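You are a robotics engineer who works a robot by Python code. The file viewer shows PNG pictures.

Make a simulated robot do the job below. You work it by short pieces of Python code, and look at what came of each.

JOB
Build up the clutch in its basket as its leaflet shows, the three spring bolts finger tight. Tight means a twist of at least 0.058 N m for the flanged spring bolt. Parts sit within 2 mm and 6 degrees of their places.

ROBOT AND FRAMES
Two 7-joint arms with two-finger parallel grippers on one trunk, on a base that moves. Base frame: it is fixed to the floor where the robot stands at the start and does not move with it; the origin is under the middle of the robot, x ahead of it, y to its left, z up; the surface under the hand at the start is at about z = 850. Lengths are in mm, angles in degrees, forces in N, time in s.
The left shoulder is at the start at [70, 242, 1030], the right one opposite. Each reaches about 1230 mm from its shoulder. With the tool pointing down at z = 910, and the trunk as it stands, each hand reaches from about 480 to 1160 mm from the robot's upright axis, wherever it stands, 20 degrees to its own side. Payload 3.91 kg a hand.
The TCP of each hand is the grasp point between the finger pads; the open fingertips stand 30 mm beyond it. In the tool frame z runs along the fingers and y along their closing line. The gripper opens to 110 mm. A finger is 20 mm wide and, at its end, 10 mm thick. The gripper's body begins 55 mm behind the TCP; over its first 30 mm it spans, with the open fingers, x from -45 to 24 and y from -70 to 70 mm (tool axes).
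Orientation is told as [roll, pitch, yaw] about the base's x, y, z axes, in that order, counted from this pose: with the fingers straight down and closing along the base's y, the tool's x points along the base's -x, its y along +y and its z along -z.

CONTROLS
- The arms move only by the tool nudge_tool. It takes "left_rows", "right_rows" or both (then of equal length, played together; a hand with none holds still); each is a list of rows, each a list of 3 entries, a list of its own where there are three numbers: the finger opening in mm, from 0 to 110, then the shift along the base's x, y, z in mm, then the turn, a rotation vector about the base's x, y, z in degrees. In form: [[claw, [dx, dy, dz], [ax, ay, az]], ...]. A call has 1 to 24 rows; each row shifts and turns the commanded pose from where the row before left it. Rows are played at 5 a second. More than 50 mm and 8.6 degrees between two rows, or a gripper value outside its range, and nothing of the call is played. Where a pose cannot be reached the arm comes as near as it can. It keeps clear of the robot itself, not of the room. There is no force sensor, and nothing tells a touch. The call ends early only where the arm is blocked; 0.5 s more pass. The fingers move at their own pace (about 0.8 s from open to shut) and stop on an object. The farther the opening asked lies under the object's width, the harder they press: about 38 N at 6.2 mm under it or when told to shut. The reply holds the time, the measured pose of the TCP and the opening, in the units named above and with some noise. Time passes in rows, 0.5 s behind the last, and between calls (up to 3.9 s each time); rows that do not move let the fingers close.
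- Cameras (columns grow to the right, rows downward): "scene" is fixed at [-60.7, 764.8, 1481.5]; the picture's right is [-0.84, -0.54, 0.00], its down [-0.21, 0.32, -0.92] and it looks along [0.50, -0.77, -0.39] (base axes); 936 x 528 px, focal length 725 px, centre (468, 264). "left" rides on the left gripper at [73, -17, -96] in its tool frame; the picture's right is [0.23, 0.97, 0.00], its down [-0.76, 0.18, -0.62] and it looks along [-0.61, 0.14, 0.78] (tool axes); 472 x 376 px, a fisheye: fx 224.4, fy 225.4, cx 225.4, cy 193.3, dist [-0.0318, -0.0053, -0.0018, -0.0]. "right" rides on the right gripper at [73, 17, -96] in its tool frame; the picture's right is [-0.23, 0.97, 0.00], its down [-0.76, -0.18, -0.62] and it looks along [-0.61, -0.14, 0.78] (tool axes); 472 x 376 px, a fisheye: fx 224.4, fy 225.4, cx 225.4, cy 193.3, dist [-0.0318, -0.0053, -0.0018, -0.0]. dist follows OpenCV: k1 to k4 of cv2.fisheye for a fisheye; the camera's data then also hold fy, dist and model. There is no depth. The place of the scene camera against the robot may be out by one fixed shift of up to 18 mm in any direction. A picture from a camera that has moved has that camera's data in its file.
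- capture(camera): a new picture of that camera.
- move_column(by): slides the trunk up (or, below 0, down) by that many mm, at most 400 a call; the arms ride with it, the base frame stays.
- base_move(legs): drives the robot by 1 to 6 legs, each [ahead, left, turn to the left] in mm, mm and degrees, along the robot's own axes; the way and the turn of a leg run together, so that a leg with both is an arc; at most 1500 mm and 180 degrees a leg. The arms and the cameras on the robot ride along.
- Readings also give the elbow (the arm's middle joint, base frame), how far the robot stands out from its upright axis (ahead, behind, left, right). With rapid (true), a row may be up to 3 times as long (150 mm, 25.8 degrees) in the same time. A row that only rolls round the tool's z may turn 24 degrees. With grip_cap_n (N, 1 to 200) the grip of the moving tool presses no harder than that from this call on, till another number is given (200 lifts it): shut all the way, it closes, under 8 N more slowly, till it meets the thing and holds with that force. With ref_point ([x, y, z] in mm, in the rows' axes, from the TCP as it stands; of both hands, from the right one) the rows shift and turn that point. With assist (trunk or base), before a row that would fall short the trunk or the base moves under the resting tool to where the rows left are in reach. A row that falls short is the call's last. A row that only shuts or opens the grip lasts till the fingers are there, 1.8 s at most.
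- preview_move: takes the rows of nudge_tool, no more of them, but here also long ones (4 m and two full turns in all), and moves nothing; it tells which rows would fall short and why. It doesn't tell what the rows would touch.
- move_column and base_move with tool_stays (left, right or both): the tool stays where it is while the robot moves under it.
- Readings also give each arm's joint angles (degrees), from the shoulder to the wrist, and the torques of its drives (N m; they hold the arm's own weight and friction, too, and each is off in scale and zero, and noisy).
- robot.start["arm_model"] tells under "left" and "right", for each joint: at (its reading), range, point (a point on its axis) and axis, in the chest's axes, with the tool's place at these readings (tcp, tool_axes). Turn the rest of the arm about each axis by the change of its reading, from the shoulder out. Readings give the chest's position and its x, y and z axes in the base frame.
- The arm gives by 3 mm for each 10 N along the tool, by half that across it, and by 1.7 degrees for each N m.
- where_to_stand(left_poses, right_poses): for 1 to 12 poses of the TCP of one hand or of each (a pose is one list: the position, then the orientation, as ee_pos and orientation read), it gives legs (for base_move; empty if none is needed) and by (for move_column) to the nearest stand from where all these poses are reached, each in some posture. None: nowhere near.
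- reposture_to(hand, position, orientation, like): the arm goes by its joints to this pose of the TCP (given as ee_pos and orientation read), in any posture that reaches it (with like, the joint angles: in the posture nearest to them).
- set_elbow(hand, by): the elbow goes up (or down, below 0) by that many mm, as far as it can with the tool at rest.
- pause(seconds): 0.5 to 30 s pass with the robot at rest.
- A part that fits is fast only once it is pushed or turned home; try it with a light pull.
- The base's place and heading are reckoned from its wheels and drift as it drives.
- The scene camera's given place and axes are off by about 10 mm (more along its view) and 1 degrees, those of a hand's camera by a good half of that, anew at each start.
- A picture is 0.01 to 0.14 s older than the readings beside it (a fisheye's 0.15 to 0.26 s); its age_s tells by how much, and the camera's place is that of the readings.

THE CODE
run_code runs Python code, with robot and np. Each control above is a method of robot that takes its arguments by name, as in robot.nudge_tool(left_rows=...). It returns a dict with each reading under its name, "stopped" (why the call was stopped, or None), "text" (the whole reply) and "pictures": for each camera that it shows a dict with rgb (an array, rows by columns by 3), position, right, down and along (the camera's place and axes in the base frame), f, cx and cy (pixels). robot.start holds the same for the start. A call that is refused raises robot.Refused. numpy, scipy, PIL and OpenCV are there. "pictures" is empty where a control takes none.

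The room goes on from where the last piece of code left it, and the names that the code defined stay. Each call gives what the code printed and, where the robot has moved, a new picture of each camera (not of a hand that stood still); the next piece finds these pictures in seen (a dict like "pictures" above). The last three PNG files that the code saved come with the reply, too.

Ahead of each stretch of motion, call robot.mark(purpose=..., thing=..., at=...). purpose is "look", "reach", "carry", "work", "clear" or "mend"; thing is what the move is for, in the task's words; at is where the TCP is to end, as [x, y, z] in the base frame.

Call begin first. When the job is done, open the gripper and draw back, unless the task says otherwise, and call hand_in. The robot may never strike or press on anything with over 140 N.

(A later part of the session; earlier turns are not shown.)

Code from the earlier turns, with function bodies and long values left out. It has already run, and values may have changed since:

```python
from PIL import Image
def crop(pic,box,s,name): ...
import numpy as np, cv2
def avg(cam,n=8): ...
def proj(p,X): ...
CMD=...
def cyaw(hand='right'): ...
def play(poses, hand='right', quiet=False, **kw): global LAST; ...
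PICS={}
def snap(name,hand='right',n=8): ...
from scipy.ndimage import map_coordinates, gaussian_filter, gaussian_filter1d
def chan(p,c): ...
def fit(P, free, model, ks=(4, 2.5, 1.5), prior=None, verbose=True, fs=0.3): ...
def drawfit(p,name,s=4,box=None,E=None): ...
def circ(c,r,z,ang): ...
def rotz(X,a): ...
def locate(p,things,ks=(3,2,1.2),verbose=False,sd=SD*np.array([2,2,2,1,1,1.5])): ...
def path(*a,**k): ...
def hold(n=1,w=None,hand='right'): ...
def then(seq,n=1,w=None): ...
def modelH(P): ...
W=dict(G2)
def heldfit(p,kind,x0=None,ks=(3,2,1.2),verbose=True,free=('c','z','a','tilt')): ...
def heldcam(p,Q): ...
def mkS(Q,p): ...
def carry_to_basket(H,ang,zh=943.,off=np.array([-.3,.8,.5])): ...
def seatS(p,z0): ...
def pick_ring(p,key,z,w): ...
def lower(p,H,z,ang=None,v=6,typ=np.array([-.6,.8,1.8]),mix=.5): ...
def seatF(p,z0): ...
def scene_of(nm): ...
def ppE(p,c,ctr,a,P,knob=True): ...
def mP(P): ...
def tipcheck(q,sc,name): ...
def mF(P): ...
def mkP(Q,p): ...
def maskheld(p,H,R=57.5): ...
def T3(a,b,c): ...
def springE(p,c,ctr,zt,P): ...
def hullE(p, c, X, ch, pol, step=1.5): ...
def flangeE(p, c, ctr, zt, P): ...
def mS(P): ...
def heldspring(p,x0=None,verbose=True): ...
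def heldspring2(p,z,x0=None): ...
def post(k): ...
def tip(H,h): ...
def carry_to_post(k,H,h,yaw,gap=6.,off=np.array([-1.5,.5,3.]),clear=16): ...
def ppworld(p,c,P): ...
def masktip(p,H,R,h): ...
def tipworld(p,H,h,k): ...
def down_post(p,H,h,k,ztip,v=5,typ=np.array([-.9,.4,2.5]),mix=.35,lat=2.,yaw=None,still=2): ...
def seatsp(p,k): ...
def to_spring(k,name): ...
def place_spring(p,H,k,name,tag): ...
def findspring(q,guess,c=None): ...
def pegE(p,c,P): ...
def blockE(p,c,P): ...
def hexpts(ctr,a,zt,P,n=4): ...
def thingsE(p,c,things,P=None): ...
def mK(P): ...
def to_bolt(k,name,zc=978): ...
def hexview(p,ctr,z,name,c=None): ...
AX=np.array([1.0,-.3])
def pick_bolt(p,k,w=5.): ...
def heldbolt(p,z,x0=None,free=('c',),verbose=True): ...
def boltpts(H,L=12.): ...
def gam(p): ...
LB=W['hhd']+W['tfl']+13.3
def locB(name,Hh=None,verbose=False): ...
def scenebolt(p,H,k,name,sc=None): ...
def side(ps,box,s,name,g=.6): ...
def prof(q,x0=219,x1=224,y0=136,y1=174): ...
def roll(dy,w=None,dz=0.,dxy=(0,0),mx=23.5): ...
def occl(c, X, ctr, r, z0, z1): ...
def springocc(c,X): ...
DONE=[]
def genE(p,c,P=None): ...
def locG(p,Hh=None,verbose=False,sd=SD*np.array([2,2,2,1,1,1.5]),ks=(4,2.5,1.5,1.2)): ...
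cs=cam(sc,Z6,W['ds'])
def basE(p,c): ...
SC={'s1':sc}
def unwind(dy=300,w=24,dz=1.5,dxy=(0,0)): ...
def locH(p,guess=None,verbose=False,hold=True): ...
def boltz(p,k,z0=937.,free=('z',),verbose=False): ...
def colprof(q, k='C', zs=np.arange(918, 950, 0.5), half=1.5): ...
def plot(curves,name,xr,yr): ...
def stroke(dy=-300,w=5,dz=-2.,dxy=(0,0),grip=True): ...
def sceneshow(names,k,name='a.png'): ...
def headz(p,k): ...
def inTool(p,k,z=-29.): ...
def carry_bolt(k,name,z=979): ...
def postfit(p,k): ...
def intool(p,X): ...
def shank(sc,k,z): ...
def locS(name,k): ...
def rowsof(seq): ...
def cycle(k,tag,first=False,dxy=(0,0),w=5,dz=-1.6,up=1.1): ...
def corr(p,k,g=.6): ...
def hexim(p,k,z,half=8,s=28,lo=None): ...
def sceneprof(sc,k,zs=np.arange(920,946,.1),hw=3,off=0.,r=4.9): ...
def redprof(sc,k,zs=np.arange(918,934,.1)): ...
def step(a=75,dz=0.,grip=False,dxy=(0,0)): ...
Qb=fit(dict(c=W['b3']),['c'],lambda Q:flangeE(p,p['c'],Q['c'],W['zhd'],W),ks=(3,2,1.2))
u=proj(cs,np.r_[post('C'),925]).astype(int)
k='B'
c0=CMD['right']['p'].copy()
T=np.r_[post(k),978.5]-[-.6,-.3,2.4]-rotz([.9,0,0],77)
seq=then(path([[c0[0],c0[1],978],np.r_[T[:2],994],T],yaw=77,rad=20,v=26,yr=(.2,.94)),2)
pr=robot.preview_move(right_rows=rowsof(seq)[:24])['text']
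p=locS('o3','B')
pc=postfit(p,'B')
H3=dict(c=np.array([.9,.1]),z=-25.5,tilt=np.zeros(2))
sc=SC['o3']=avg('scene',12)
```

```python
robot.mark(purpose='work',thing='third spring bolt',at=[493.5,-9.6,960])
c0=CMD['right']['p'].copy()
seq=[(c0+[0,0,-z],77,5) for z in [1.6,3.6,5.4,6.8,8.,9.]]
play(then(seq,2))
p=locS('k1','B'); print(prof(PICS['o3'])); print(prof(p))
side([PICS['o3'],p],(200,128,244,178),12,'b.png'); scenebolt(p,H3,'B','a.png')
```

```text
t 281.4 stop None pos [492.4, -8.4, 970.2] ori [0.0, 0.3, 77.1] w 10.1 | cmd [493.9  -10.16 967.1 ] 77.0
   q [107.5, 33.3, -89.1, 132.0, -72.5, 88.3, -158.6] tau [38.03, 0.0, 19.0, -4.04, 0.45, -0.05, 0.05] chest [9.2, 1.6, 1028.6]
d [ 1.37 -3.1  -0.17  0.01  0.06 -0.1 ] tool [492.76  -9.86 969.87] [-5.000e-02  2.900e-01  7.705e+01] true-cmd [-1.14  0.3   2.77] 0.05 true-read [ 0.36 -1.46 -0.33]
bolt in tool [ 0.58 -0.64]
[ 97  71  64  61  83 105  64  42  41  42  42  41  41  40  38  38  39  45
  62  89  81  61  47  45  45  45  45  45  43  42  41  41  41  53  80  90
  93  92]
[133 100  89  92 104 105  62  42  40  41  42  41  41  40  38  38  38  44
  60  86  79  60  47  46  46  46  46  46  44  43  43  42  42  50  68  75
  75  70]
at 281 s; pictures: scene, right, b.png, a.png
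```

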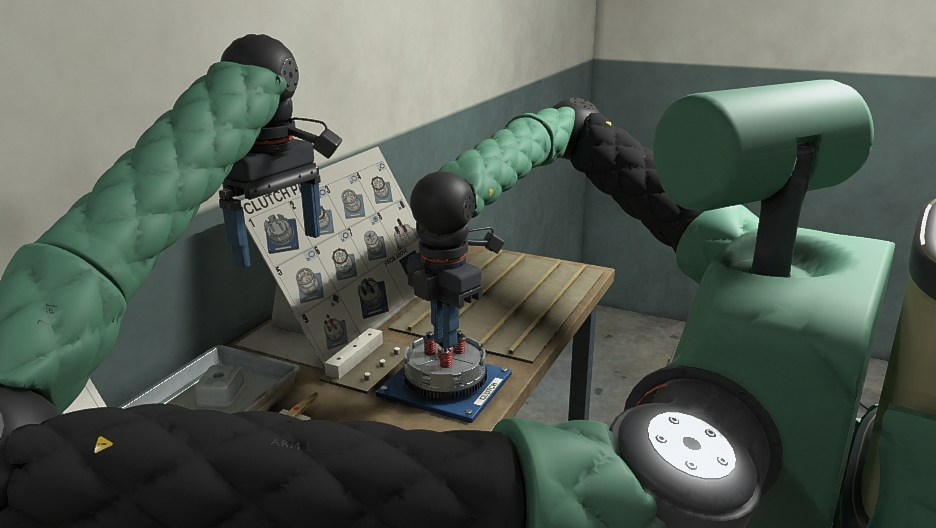

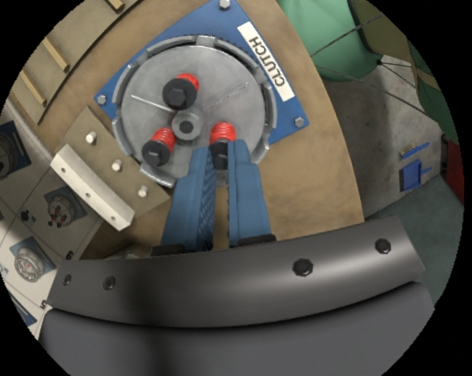

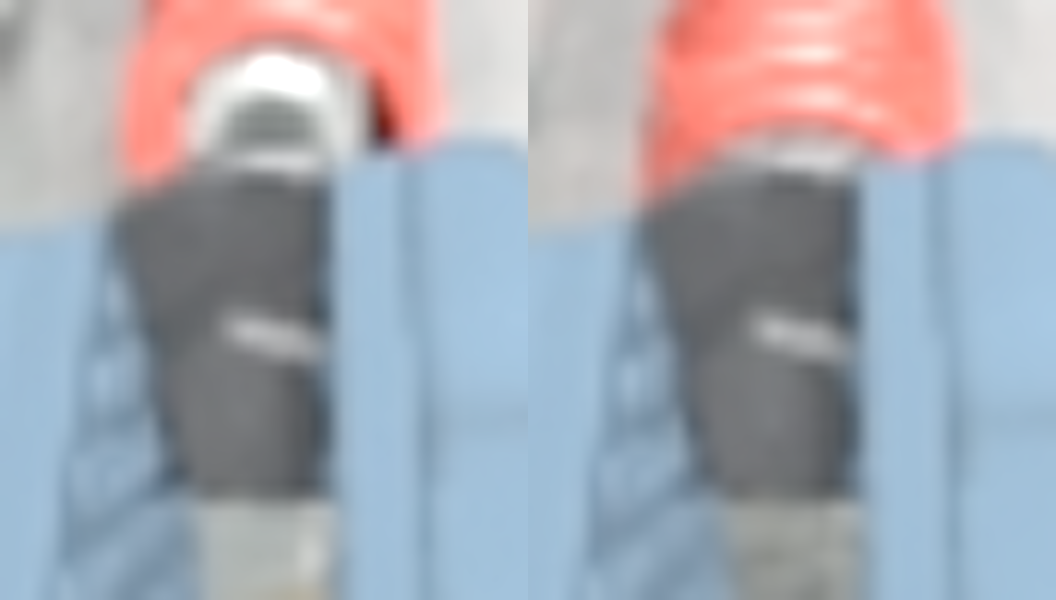

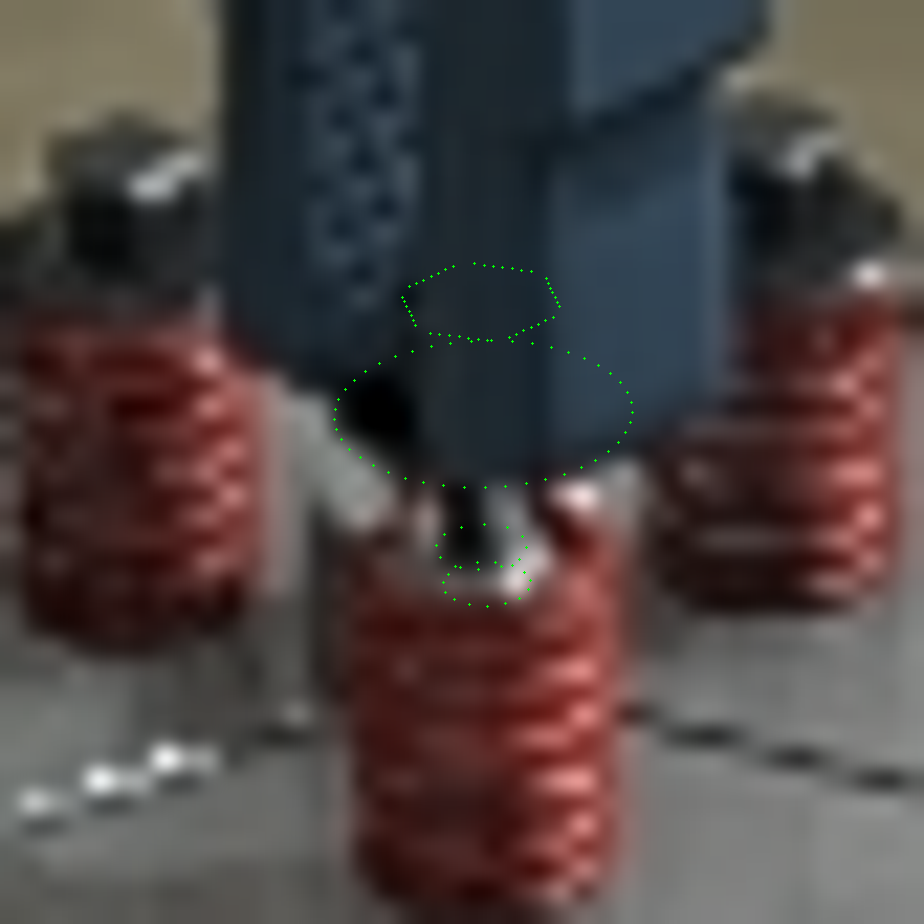

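```python
c0=CMD['right']['p'].copy()
seq=[(c0+[.1*i+.1,0,-z],77,5) for i,z in enumerate([1.5,3.2,4.8,6.2,7.5])]
play(then(seq,2))
p=locS('k2','B'); print(prof(p)); hz=headz(p,'B')[0]; print(hz)
pr=robot.preview_move(right_rows=rowsof(roll(-330)))['text']; print(pr[:200])
if 963<p['tp'][2]<964.8 and 939.8<hz<941.6 and 'every row' in pr:
    r=play(then(roll(-330),1)); SC['B1']=avg('scene',8)
    if r['right_width']>9.7 and not r['stopped']:
        play(then(unwind(dy=330,dz=1.3),2)); p=locS('B1','B'); print(headz(p,'B'))
side([PICS['k2'],p],(200,128,244,178),12,'b.png')
Image.fromarray(np.concatenate([hexim(PICS['A9'],'A',935.5),hexim(p,'B',938.8)],1)).save('a.png')
```

```text
t 282.9 stop None pos [492.8, -9.2, 963.8] ori [-0.1, -0.2, 77.2] w 10.1 | cmd [494.4  -10.16 959.6 ] 77.0
   q [107.0, 33.5, -89.3, 132.3, -73.4, 87.9, -158.6] tau [36.69, 0.17, 16.5, -5.34, 0.15, 0.65, -0.03] chest [8.8, 1.9, 1028.6]
d [ 0.22 -2.59 -0.62  0.26  0.05  0.04] tool [493.23 -10.6  964.44] [-7.000e-02 -4.500e-01  7.721e+01] true-cmd [-1.17 -0.44  4.84] 0.21 true-read [ 0.43 -1.4   0.64]
bolt in tool [ 0.82 -0.  ]
[125 120 127 121 115 105  67  47  42  43  43  43  42  42  41  43  43  48
  64  88  83  66  50  47  48  48  48  47  45  44  43  42  43  54  75  83
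  84  84]
940.65
every row is in reach
t 286.3 stop None pos [492.1, -8.6, 963.0] ori [0.0, -0.3, 107.1] w 10.1 | cmd [494.4  -10.16 959.6 ] -253.0
   q [147.3, 19.9, -130.4, 132.2, -50.5, 50.6, 150.8] tau [30.03, 1.14, 11.65, -9.02, -0.35, 0.48, 0.0] chest [8.3, 2.1, 1029.3]
t 290.5 stop None pos [492.5, -9.4, 963.2] ori [0.2, 0.0, 77.2] w 24.1 | cmd [494.4  -10.16 960.9 ] 77.0
   q [105.8, 33.4, -88.5, 132.3, -73.8, 88.6, -158.3] tau [38.57, -1.92, 17.71, -4.98, 0.22, -0.31, 0.06] chest [9.7, 0.7, 1029.5]
d [ 1.09 -1.75 -0.1   0.05 -0.05 -0.04] tool [493.11 -11.08 964.01] [ 0.19 -0.3  77.05] true-cmd [-1.29 -0.92  3.11] 0.05 true-read [ 0.61 -1.68  0.81]
bolt in tool [ 1.39 -0.14]
(np.float64(939.8), np.float64(932.25))
at 291 s; pictures: scene, right, b.png, a.png
```

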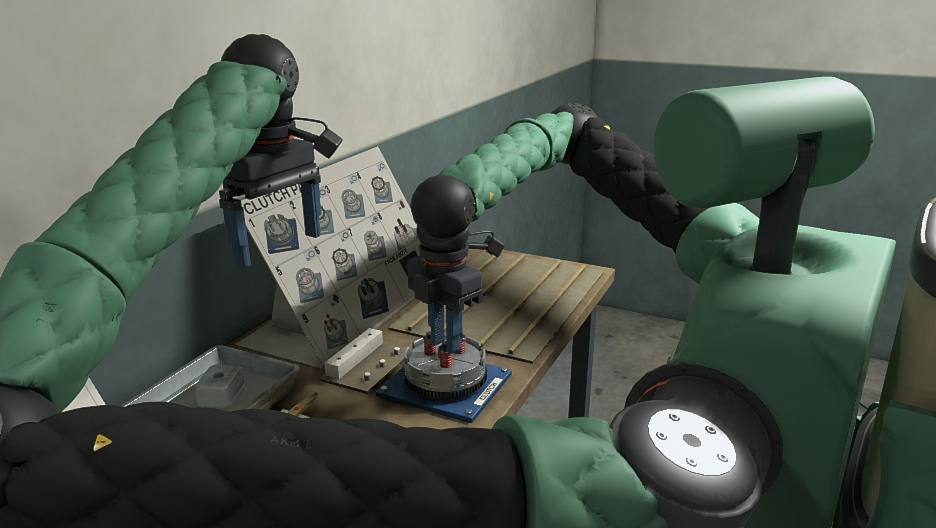

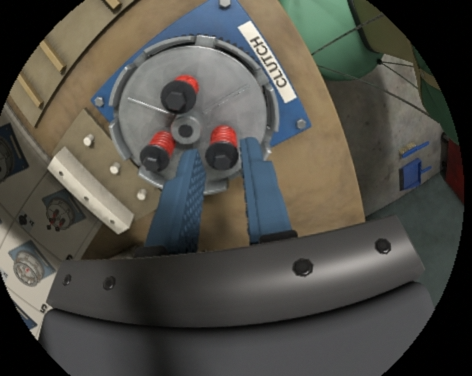

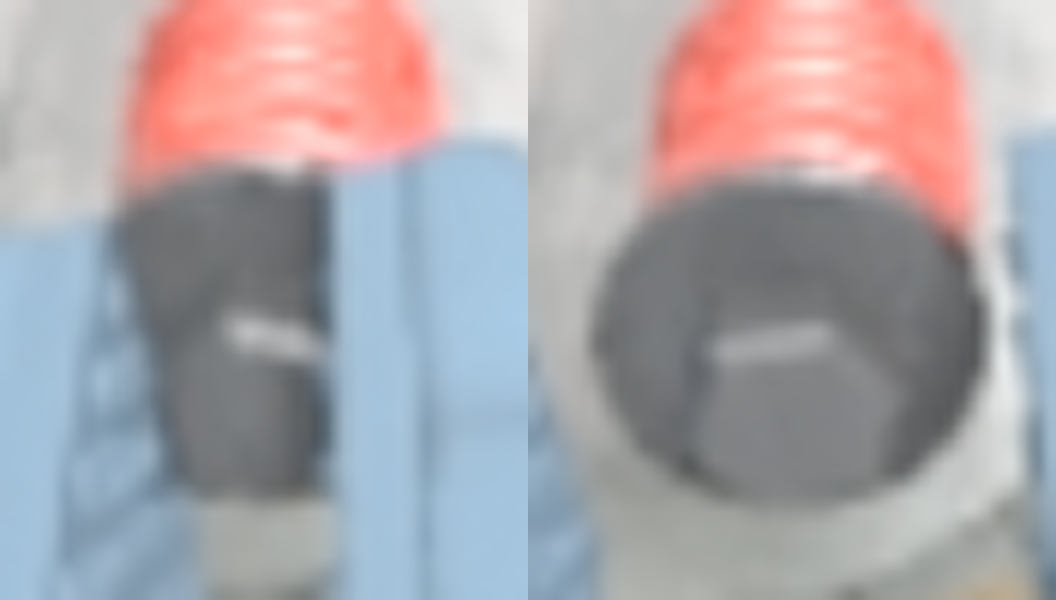

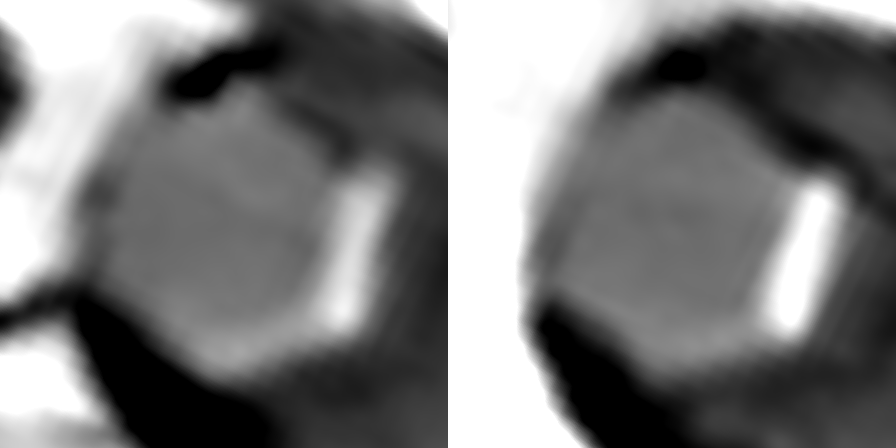

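```python
def corr77(p,k,g=.6):
    e=inTool(p,k)-[.95,-.1]; return rotz(np.r_[e,0],77)[:2]*g, np.linalg.norm(e)
last=939.8; names=['B1']
for i in (2,3,4):
    d,e=corr77(p,'B')
    if e>1.3: print('off centre'); break
    r=play(then(stroke(dz=-1.8,dxy=d,w=4),1)); SC['B%d'%i]=avg('scene',8)
    if r['right_width']>9.3 or r['stopped']: print('width changed'); break
    play(then(unwind(dz=.95),2)); p=locS('B%d'%i,'B'); hz=headz(p,'B')[0]; print('highlight',hz,'grip depth',round(p['tp'][2]-hz,2)); names.append('B%d'%i)
    if not .3<last-hz<1.4: print('odd descent'); break
    last=hz
side([PICS[n] for n in names],(203,128,241,178),8,'b.png')
```

```text
bolt in tool [ 1.39 -0.14]
t 294.5 stop None pos [492.5, -9.6, 963.1] ori [-0.1, 0.0, 137.0] w 8.9 | cmd [494.48  -9.91 959.1 ] -223.0
   q [141.3, 24.0, -124.3, 132.4, -56.8, 56.6, 126.8] tau [31.71, -1.13, 11.76, -7.15, 0.18, 0.55, 0.07] chest [8.3, 2.1, 1029.9]
t 298.3 stop None pos [493.2, -9.0, 961.8] ori [0.1, 0.2, 77.4] w 23.8 | cmd [494.48  -9.91 960.05] 77.0
   q [105.5, 33.3, -88.5, 132.2, -74.1, 88.8, -158.4] tau [39.35, -1.58, 19.11, -3.39, 0.14, -0.25, 0.17] chest [9.2, 0.2, 1030.3]
d [ 1.6  -1.91 -1.11  0.26  0.   -0.13] tool [493.76 -10.33 962.27] [ 0.2  -0.14 77.19] true-cmd [-0.72 -0.43  2.22] 0.19 true-read [ 0.56 -1.33  0.47]
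bolt in tool [0.6  0.32]
highlight 938.85 grip depth 23.42
bolt in tool [0.6  0.32]
t 302.2 stop None pos [492.5, -8.9, 962.1] ori [0.2, -0.1, 137.1] w 9.0 | cmd [494.19 -10.05 958.25] -223.0
   q [139.9, 24.6, -123.1, 132.2, -57.6, 58.0, 127.4] tau [31.73, -2.24, 13.72, -8.29, -0.1, -0.59, -0.03] chest [9.3, 1.3, 1029.4]
t 305.9 stop None pos [492.2, -9.2, 962.4] ori [0.1, 0.0, 77.3] w 24.1 | cmd [494.19 -10.05 959.2 ] 77.0
   q [105.2, 33.3, -88.1, 132.3, -74.2, 89.0, -158.3] tau [40.27, -2.63, 19.29, -4.5, 0.13, -0.14, 0.03] chest [10.0, 0.9, 1029.6]
d [-0.91 -1.84 -0.    0.35  0.07 -0.94] tool [493.06 -10.56 962.08] [ 0.09 -0.35 76.33] true-cmd [-1.13 -0.51  2.88] -0.67 true-read [ 0.86 -1.36 -0.32]
bolt in tool [ 0.87 -0.25]
highlight 938.0 grip depth 24.08
bolt in tool [ 0.87 -0.25]
t 309.7 stop None pos [492.7, -9.2, 960.5] ori [0.2, -0.3, 137.2] w 9.1 | cmd [494.27 -10.12 957.4 ] -223.0
   q [139.2, 25.1, -122.5, 132.3, -58.1, 58.4, 127.8] tau [33.06, -1.53, 12.92, -9.45, -0.53, 0.34, 0.13] chest [8.0, 2.6, 1030.4]
t 313.5 stop None pos [493.2, -8.7, 960.7] ori [0.2, 0.1, 77.3] w 24.0 | cmd [494.27 -10.12 958.35] 77.0
   q [105.1, 33.4, -88.0, 132.2, -74.1, 89.1, -158.4] tau [38.14, -1.86, 17.71, -3.91, 0.17, -0.07, 0.19] chest [8.4, 1.2, 1030.8]
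d [ 0.26 -2.04 -0.11  0.26  0.06 -0.09] tool [493.49 -10.74 961.25] [ 0.16 -0.18 77.14] true-cmd [-0.78 -0.62  2.9 ] 0.14 true-read [ 0.29 -2.04  0.55]
bolt in tool [1.03 0.16]
highlight 937.35 grip depth 23.9
at 314 s; pictures: scene, b.png
```

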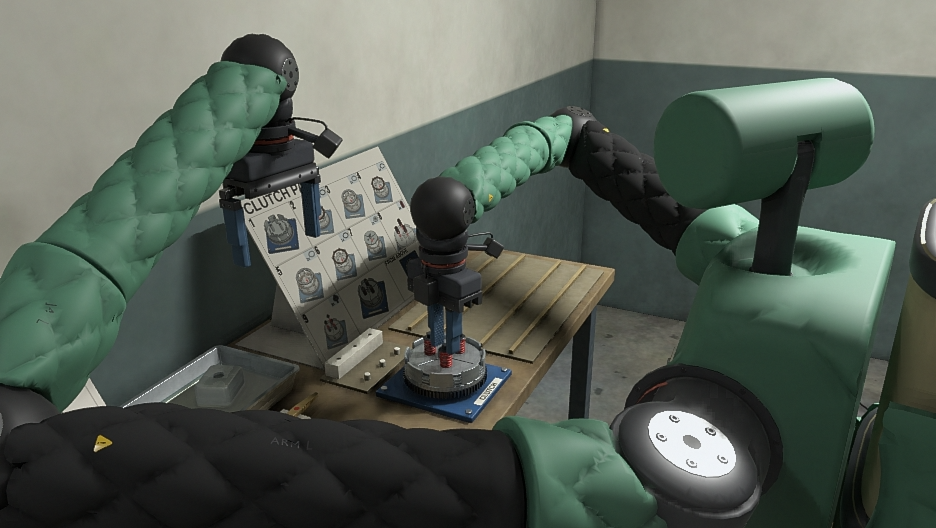

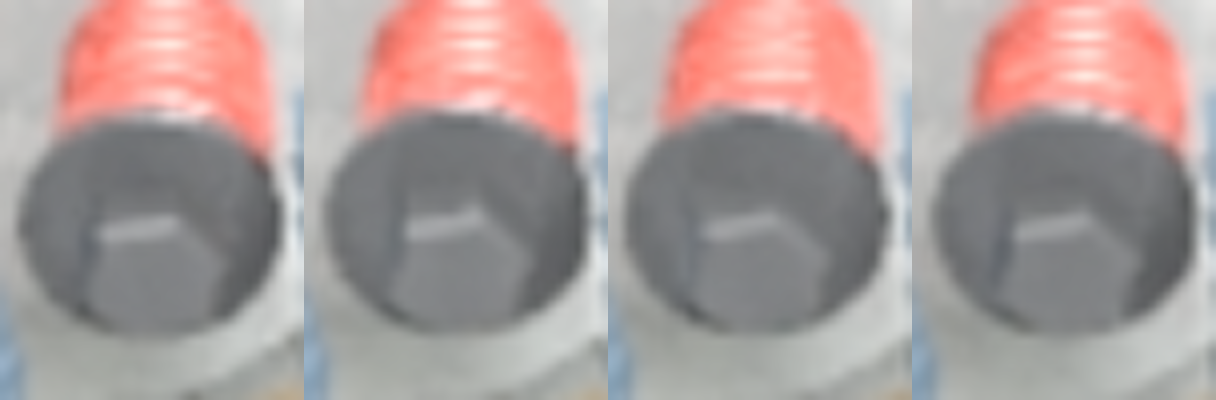

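```python
c0=CMD['right']['p'].copy(); y=cyaw(); c1=c0+[0,0,-1.5]
st=np.cumsum([8,23,23,23,23,23,23,22,20,18,17,16,15,14,12,10]); print(st)
r=play(then([(c0,y,0)]+[(c1,y-s,0) for s in st],2))
p=snap('B5'); locH(p,guess=np.r_[post('B'),960.]); SC['B5']=avg('scene',10)
side([PICS[n] for n in ('A84','B5')],(205,128,239,178),12,'b.png',g=.45)
sceneshow(['B2','B3','B4','B5'],'B')
```

```text
[  8  31  54  77 100 123 146 168 188 206 223 239 254 268 280 290]
t 317.9 stop None pos [492.8, -9.6, 960.8] ori [0.2, 0.1, 147.4] w 10.0 | cmd [494.27 -10.12 956.85] -213.0
   q [136.9, 26.3, -120.0, 132.2, -60.0, 61.1, 119.4] tau [33.32, -2.99, 14.06, -8.77, 0.13, 0.07, -0.03] chest [7.9, 1.7, 1030.8]
n 168 d [ 2.62 -2.02 -1.3   0.46  0.25  0.01] tool [495.02 -10.72 960.5 ] [ 5.0000e-02 -3.7000e-01  1.4745e+02] true-cmd [ 0.75 -0.6   3.65] 0.45 true-read [ 2.22 -1.12 -0.3 ]
at 318 s; pictures: scene, right, b.png, a.png
```

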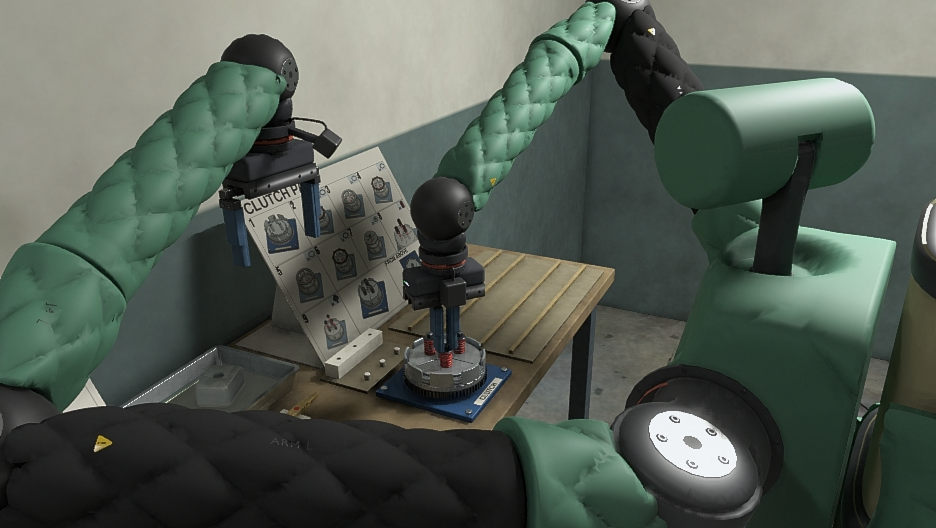

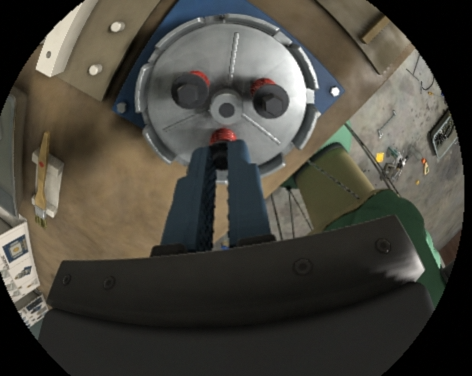

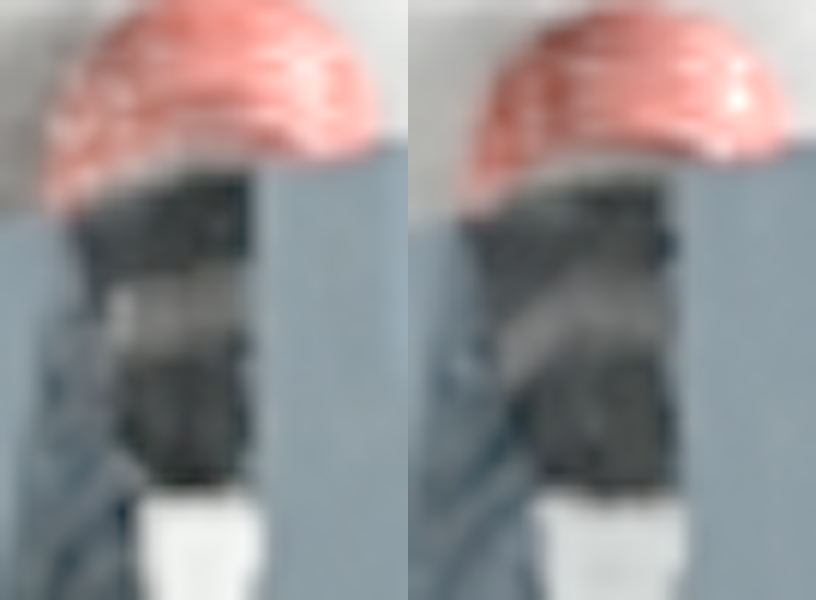

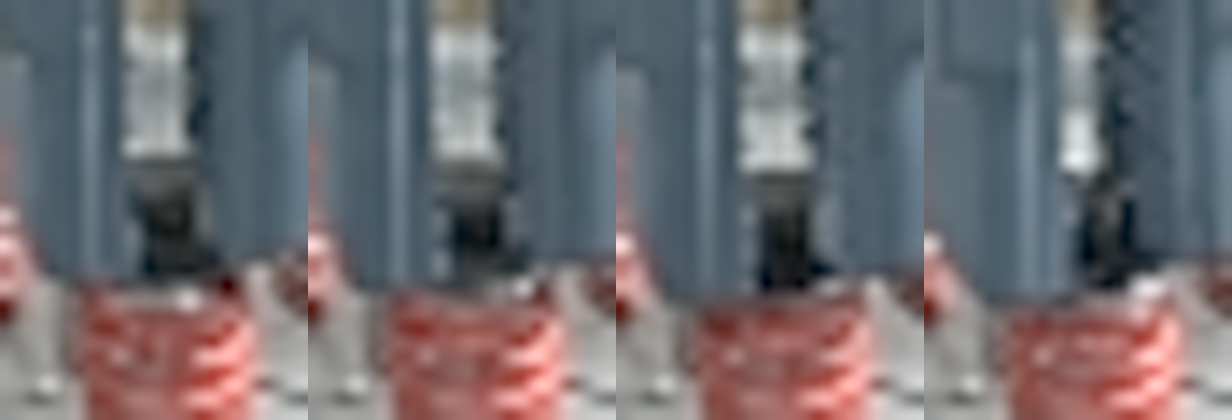

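```python
seq=step(48,0.); print(robot.preview_move(right_rows=rowsof(seq))['text'][:200])
r=play(seq); p=snap('B6'); locH(p,guess=np.r_[post('B'),960.])
if r['right_width']>9.2:
    c0=CMD['right']['p'].copy(); y=cyaw()
    play(then([(c0+[0,0,2.2],y,0),(c0+[0,0,4.4],y,0)],2)); p=snap('B7'); locH(p,guess=np.r_[post('B'),960.])
nm=[n for n in ('B5','B6','B7') if n in PICS]
side([PICS[n] for n in nm],(205,128,239,178),12,'b.png',g=.45)
Image.fromarray(np.concatenate([hexim(PICS[n],'B',935.5) for n in nm],1)).save('a.png')
```

```text
every row is in reach
t 319.2 stop None pos [492.4, -8.9, 958.8] ori [-0.2, 0.0, 99.4] w 9.7 | cmd [494.27 -10.12 956.85] -261.0
   q [144.5, 21.6, -127.7, 132.4, -54.2, 53.1, 162.0] tau [31.32, -0.94, 12.36, -6.2, 0.45, 0.42, 0.13] chest [9.0, 1.3, 1029.9]
n 199 d [ 2.89 -1.67  0.32  0.24  0.3   0.84] tool [493.72 -10.47 960.02] [ 3.0000e-02 -2.7000e-01  1.0035e+02] true-cmd [-0.54 -0.35  3.17] 1.35 true-read [ 1.32 -1.57  1.22]
t 320.1 stop None pos [492.4, -9.0, 958.8] ori [-0.1, 0.0, 99.1] w 9.7 | cmd [494.27 -10.12 961.25] -261.0
   q [144.5, 21.7, -127.6, 132.5, -54.1, 53.1, 162.1] tau [36.07, 1.62, 15.44, -9.18, 0.89, 0.87, 0.04] chest [10.6, 2.5, 1030.7]
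n 201 d [ 1.54 -1.47  0.34  0.21  0.14  0.04] tool [493.65 -10.51 960.07] [-5.000e-02 -3.500e-01  9.937e+01] true-cmd [-0.62 -0.39 -1.18] 0.37 true-read [ 1.25 -1.51  1.27]
at 320 s; pictures: scene, right, b.png, a.png
```

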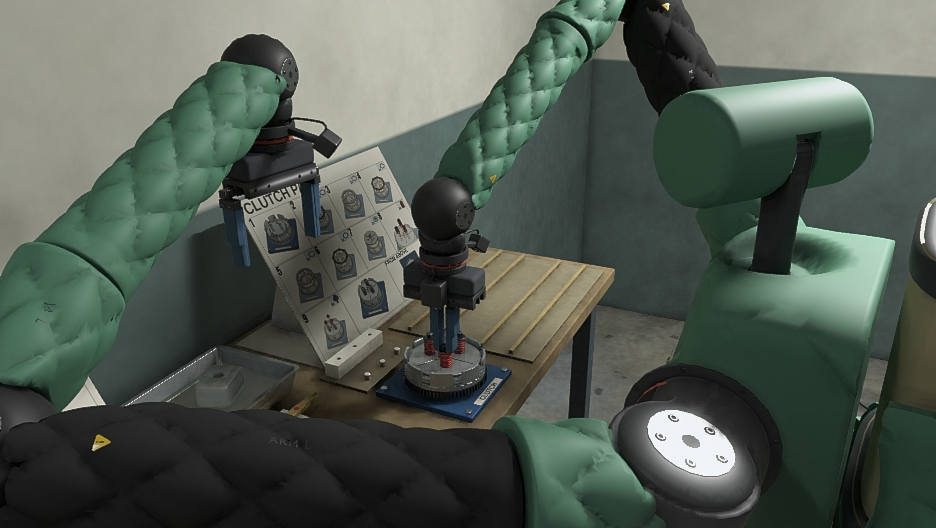

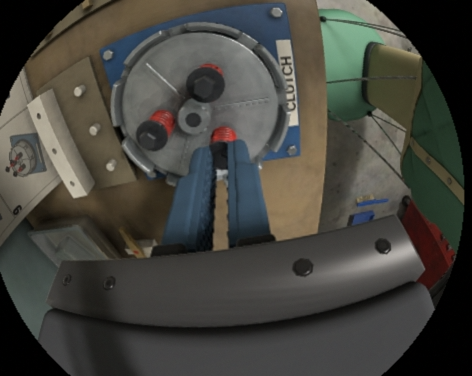

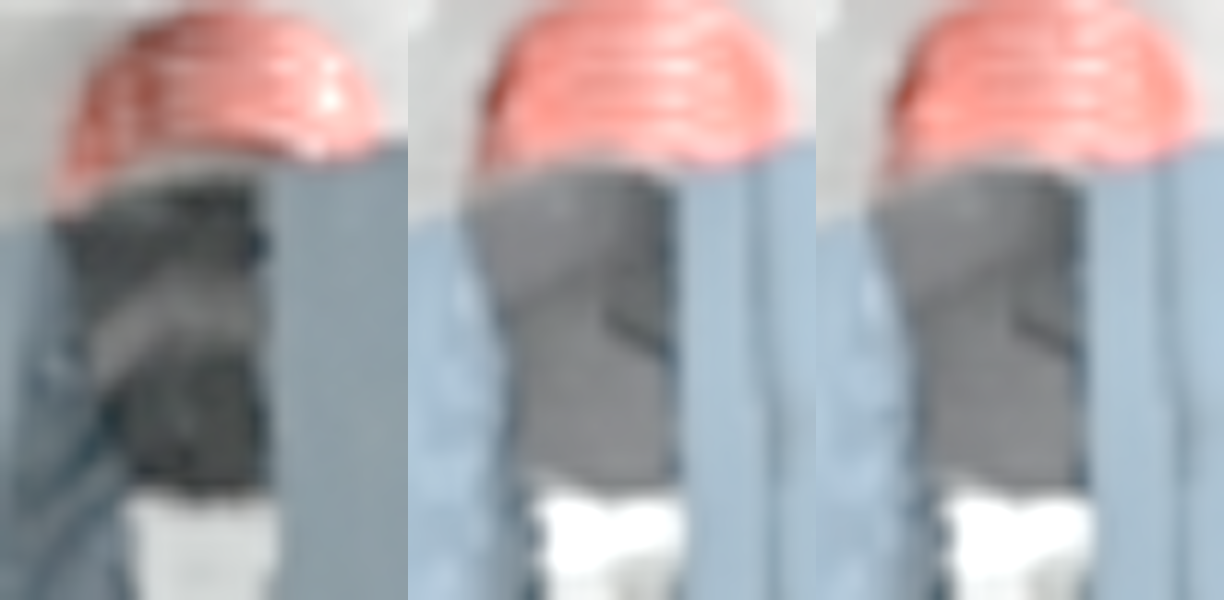

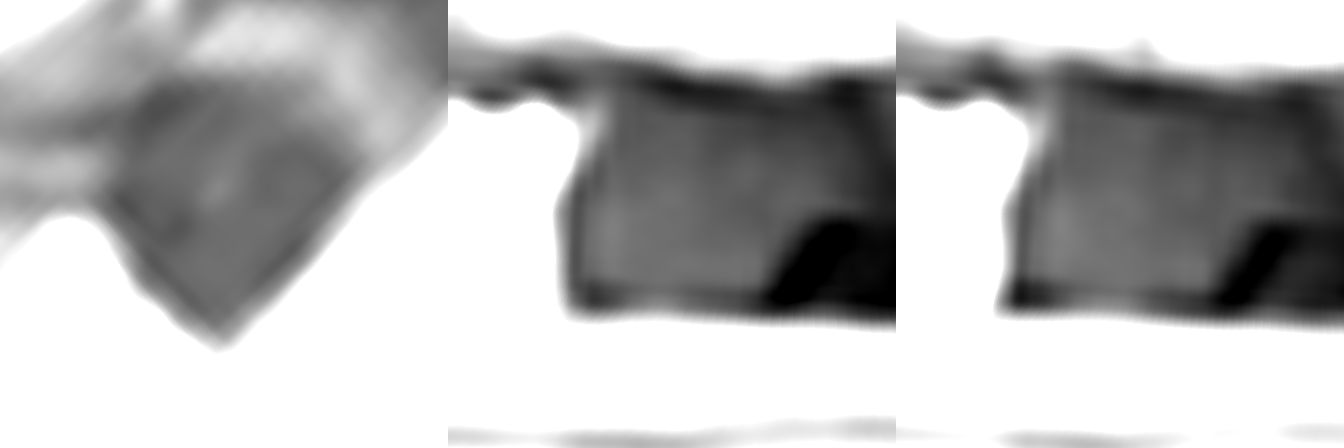

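```python
DONE.append('B')
c0=CMD['right']['p'].copy(); T=np.array([500.,-55.,1050.])
robot.mark(purpose='clear',thing='third spring bolt',at=T.tolist())
play(hold(1,w=24),quiet=True)
seq=then(path([[c0[0],c0[1],1000],T],w=80,rad=20,v=20,wr=(.3,.9)),3)
print(robot.preview_move(right_rows=rowsof(seq))['text'][:200])
play(seq)
p=snap('end',n=16); sc=SC['end']=avg('scene',16)
crop(p,(150,40,330,220),5,'b.png'); crop(sc,(370,310,520,430),7,'a.png')
```

```text
every row is in reach
t 323.4 stop None pos [496.7, -53.8, 1050.8] ori [0.0, 0.1, 99.1] w 79.7 | cmd [ 500.  -55. 1050.] -261.0
   q [149.9, 30.3, -124.9, 130.3, -47.5, 64.5, 154.5] tau [29.15, -6.06, 13.67, -10.44, 0.14, -0.16, -0.12] chest [7.9, 1.1, 1030.0]
at 323 s; pictures: scene, right, b.png, a.png
```

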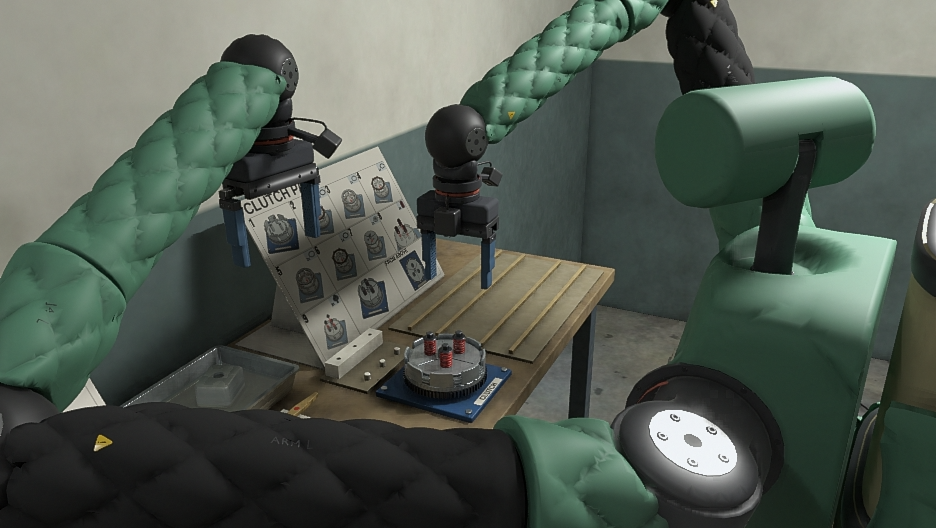

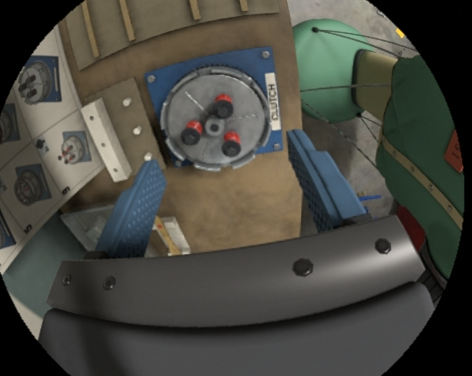

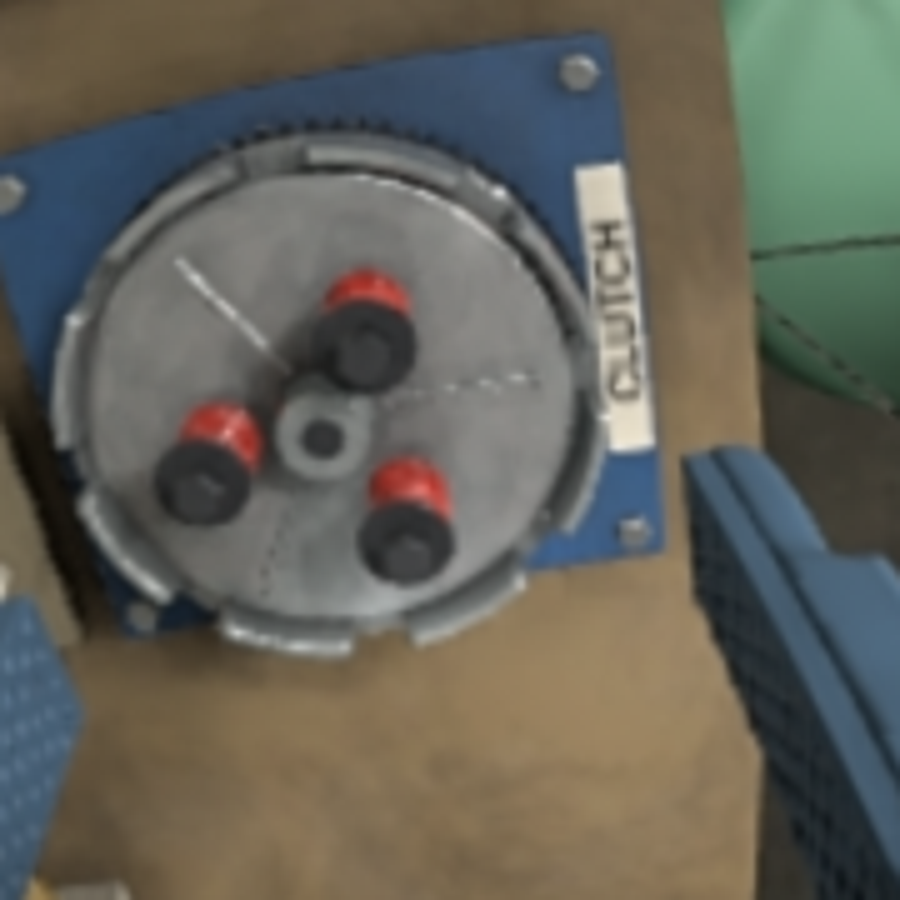

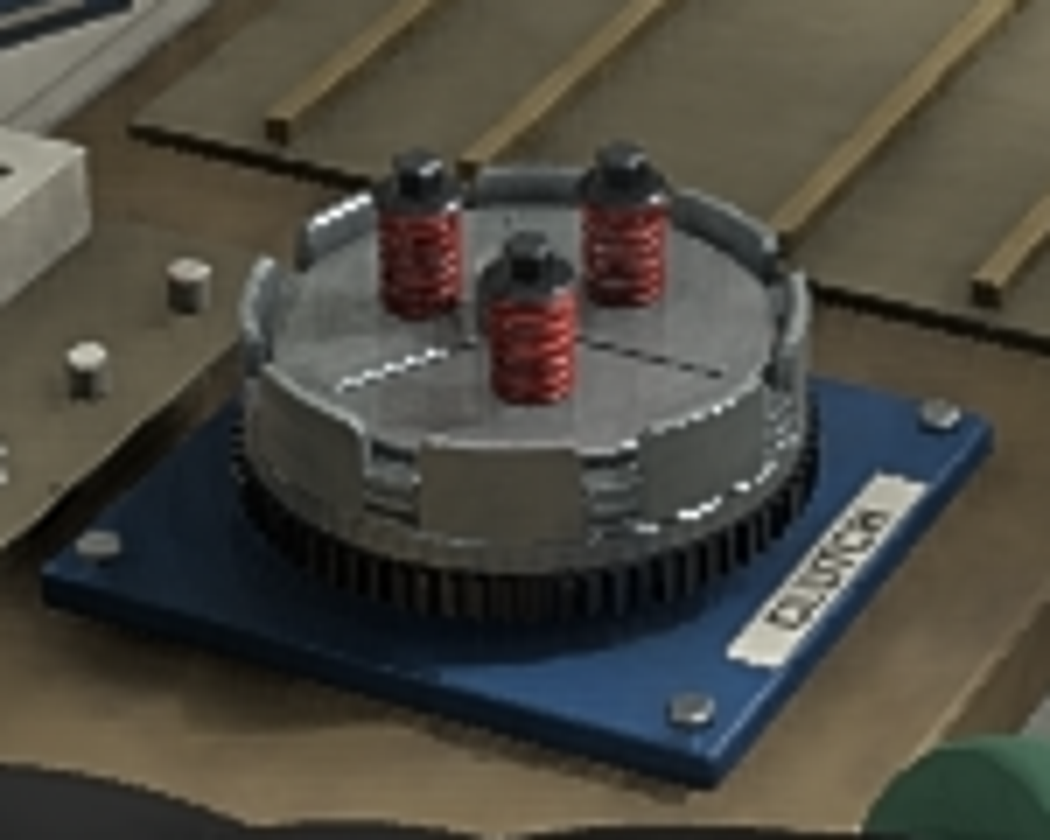

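```python
sc=SC['end']
plot([sceneprof(sc,k,hw=1.5)+(k,) for k in 'ABC'],'c.png',(920,946),(0,180))
for k in 'ABC':
    s=np.arange(-14,14,.1); t=-cs['right'][:2]/np.linalg.norm(cs['right'][:2]); v=0
    for z in np.arange(906,920,1.):
        uv=proj(cs,np.c_[post(k)+s[:,None]*t,np.full(len(s),z)]); v=v+map_coordinates(chan(sc,'redlin'),[uv[:,1],uv[:,0]],order=3)
    m=s[v>v.max()*.45]; print(k,'spring across the scene view: centre',round((m[0]+m[-1])/2,2),'width',round(m[-1]-m[0],1))
p=PICS['end']; p.pop('gm',None); locate(p,['Pl','Bw'],ks=(4,3,2,1.2))
Q=fit(dict(c=W['PPc']),['c'],lambda Q:ppE(p,p['c'],Q['c'],7.,dict(W,zP=W['zPc'],zK=W['zPc']+15.8))[::2],ks=(2,1.2)); print('pressure plate off axis',np.round(Q['c']-W['B'],2))
for k in 'ABC': boltz(p,k,z0=935.,free=('c',))
drawfit(p,'b.png',8,(170,80,270,170))
```

```text
A spring across the scene view: centre -0.75 width 17.1
B spring across the scene view: centre -2.65 width 13.9
C spring across the scene view: centre -0.8 width 16.6
d [ 2.09 -1.83 -0.4   0.08 -0.07 -0.12] tool [ 498.55  -54.66 1052.28] [-6.000e-02 -6.000e-02  9.912e+01] true-cmd [-1.45  0.34  2.28] 360.12 true-read [ 1.85 -0.86  1.48]
n 76 mad px 0.237
   c [510.   -30.36] +- [0.06 0.07]
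pressure plate off axis [ 0.83 -0.02]
head top 935.0 flange bottom 926.39 off [0.32 0.32] r 10.13
head top 935.0 flange bottom 926.39 off [0.44 0.2 ] r 10.13
head top 935.0 flange bottom 926.39 off [0.62 0.14] r 10.13
at 323 s; pictures: c.png, b.png
```

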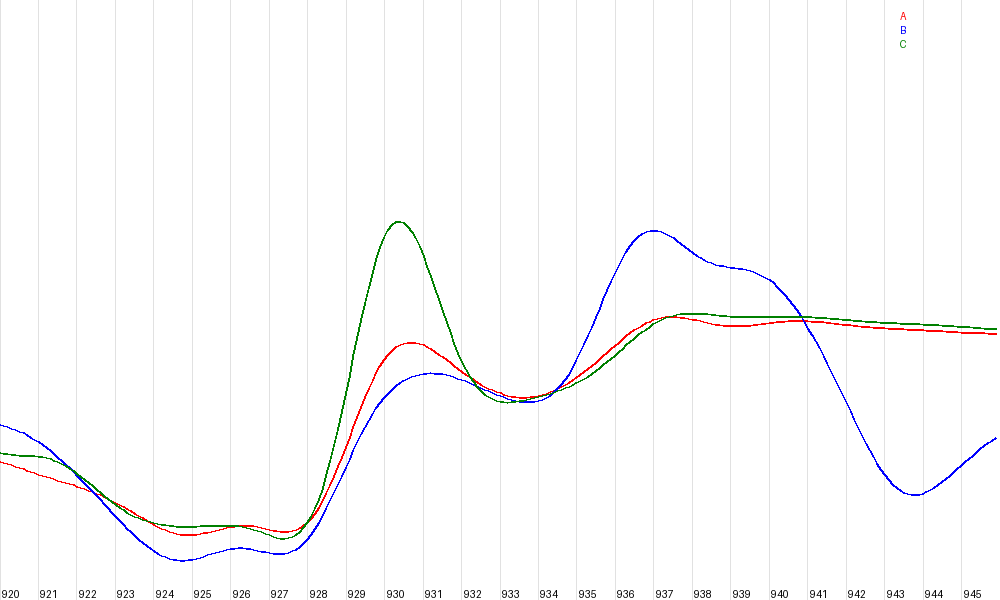

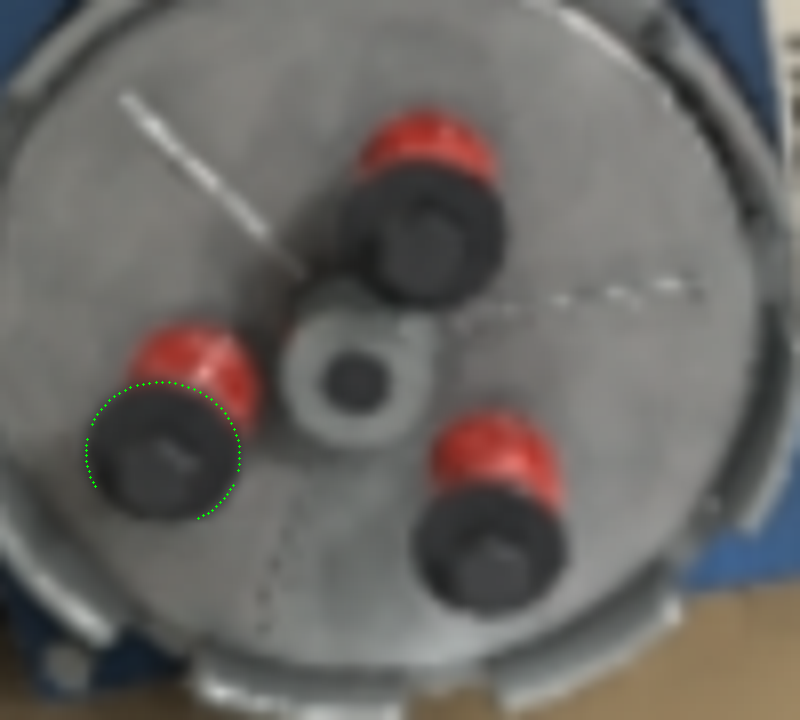

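```python
p=PICS['end']; sc=SC['end']
for k in 'ABC':
    def mk(Q):
        E=[]
        c=p['c']; d=c['position'][:2]-Q['c']; a0=np.degrees(np.arctan2(d[1],d[0]))
        X,N=circ(Q['c'],Q['r'],901.,a0+np.linspace(-80,80,24)); E.append((p,c,X,N,'gray',1))
        d=cs['position'][:2]-Q['c']; a0=np.degrees(np.arctan2(d[1],d[0]))
        for sg in (1,-1):
            X,N=circ(Q['c'],Q['r'],0,np.full(10,a0+90.*sg)); X[:,2]=np.linspace(903,915,10); E.append((sc,cs,X,(N,np.tile([0,0,1.],(10,1))),'gray',1))
        return E
    Q=fit(dict(c=post(k),r=8.9),['c','r'],mk,ks=(2,1.2),verbose=False); print(k,np.round(Q['c']-post(k),2),round(float(np.linalg.norm(Q['c']-post(k))),2),np.round(Q['r'],2),[int(m[2].sum()) for m in fit.last[1]])
u=proj(cs,np.r_[post('B'),915]).astype(int)
X=np.concatenate([circ(post('B'),9.1,z,np.arange(0,360,10.))[0] for z in (900,925)])
drawfit(sc,'a.png',22,(u[0]-18,u[1]-20,u[0]+18,u[1]+18),E=[(sc,cs,X)])
```

```text
A [ 0.39 -0.35] 0.52 9.16 [19, 10, 10]
B [-0.01  0.09] 0.09 8.87 [16, 6, 7]
C [0.04 0.79] 0.79 9.1 [7, 10, 10]
at 323 s; pictures: a.png
```

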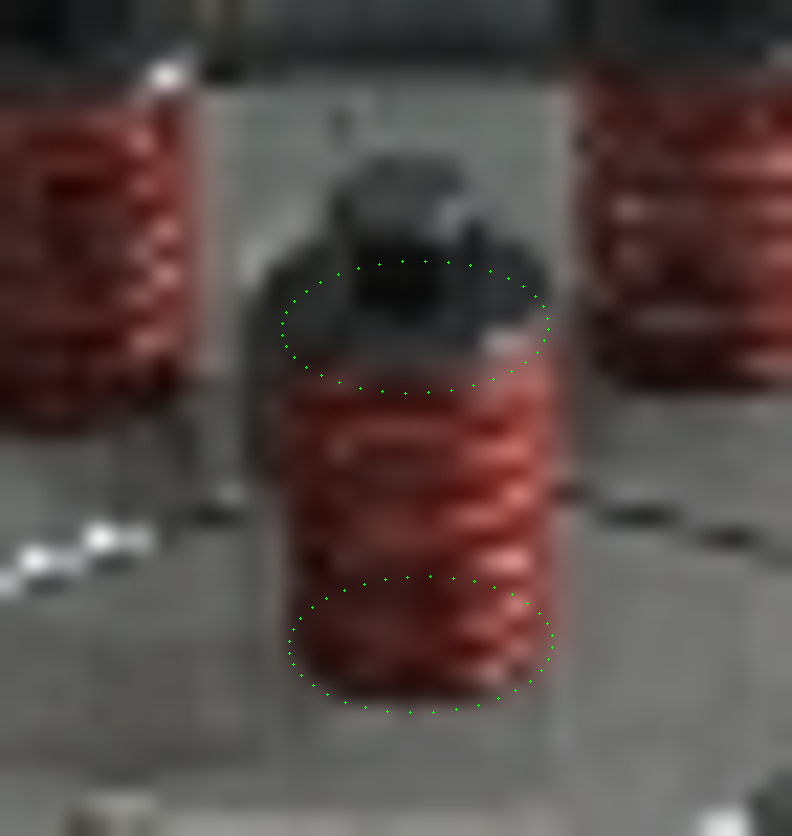

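Request:
hand_in()

```text
Handed in.
```

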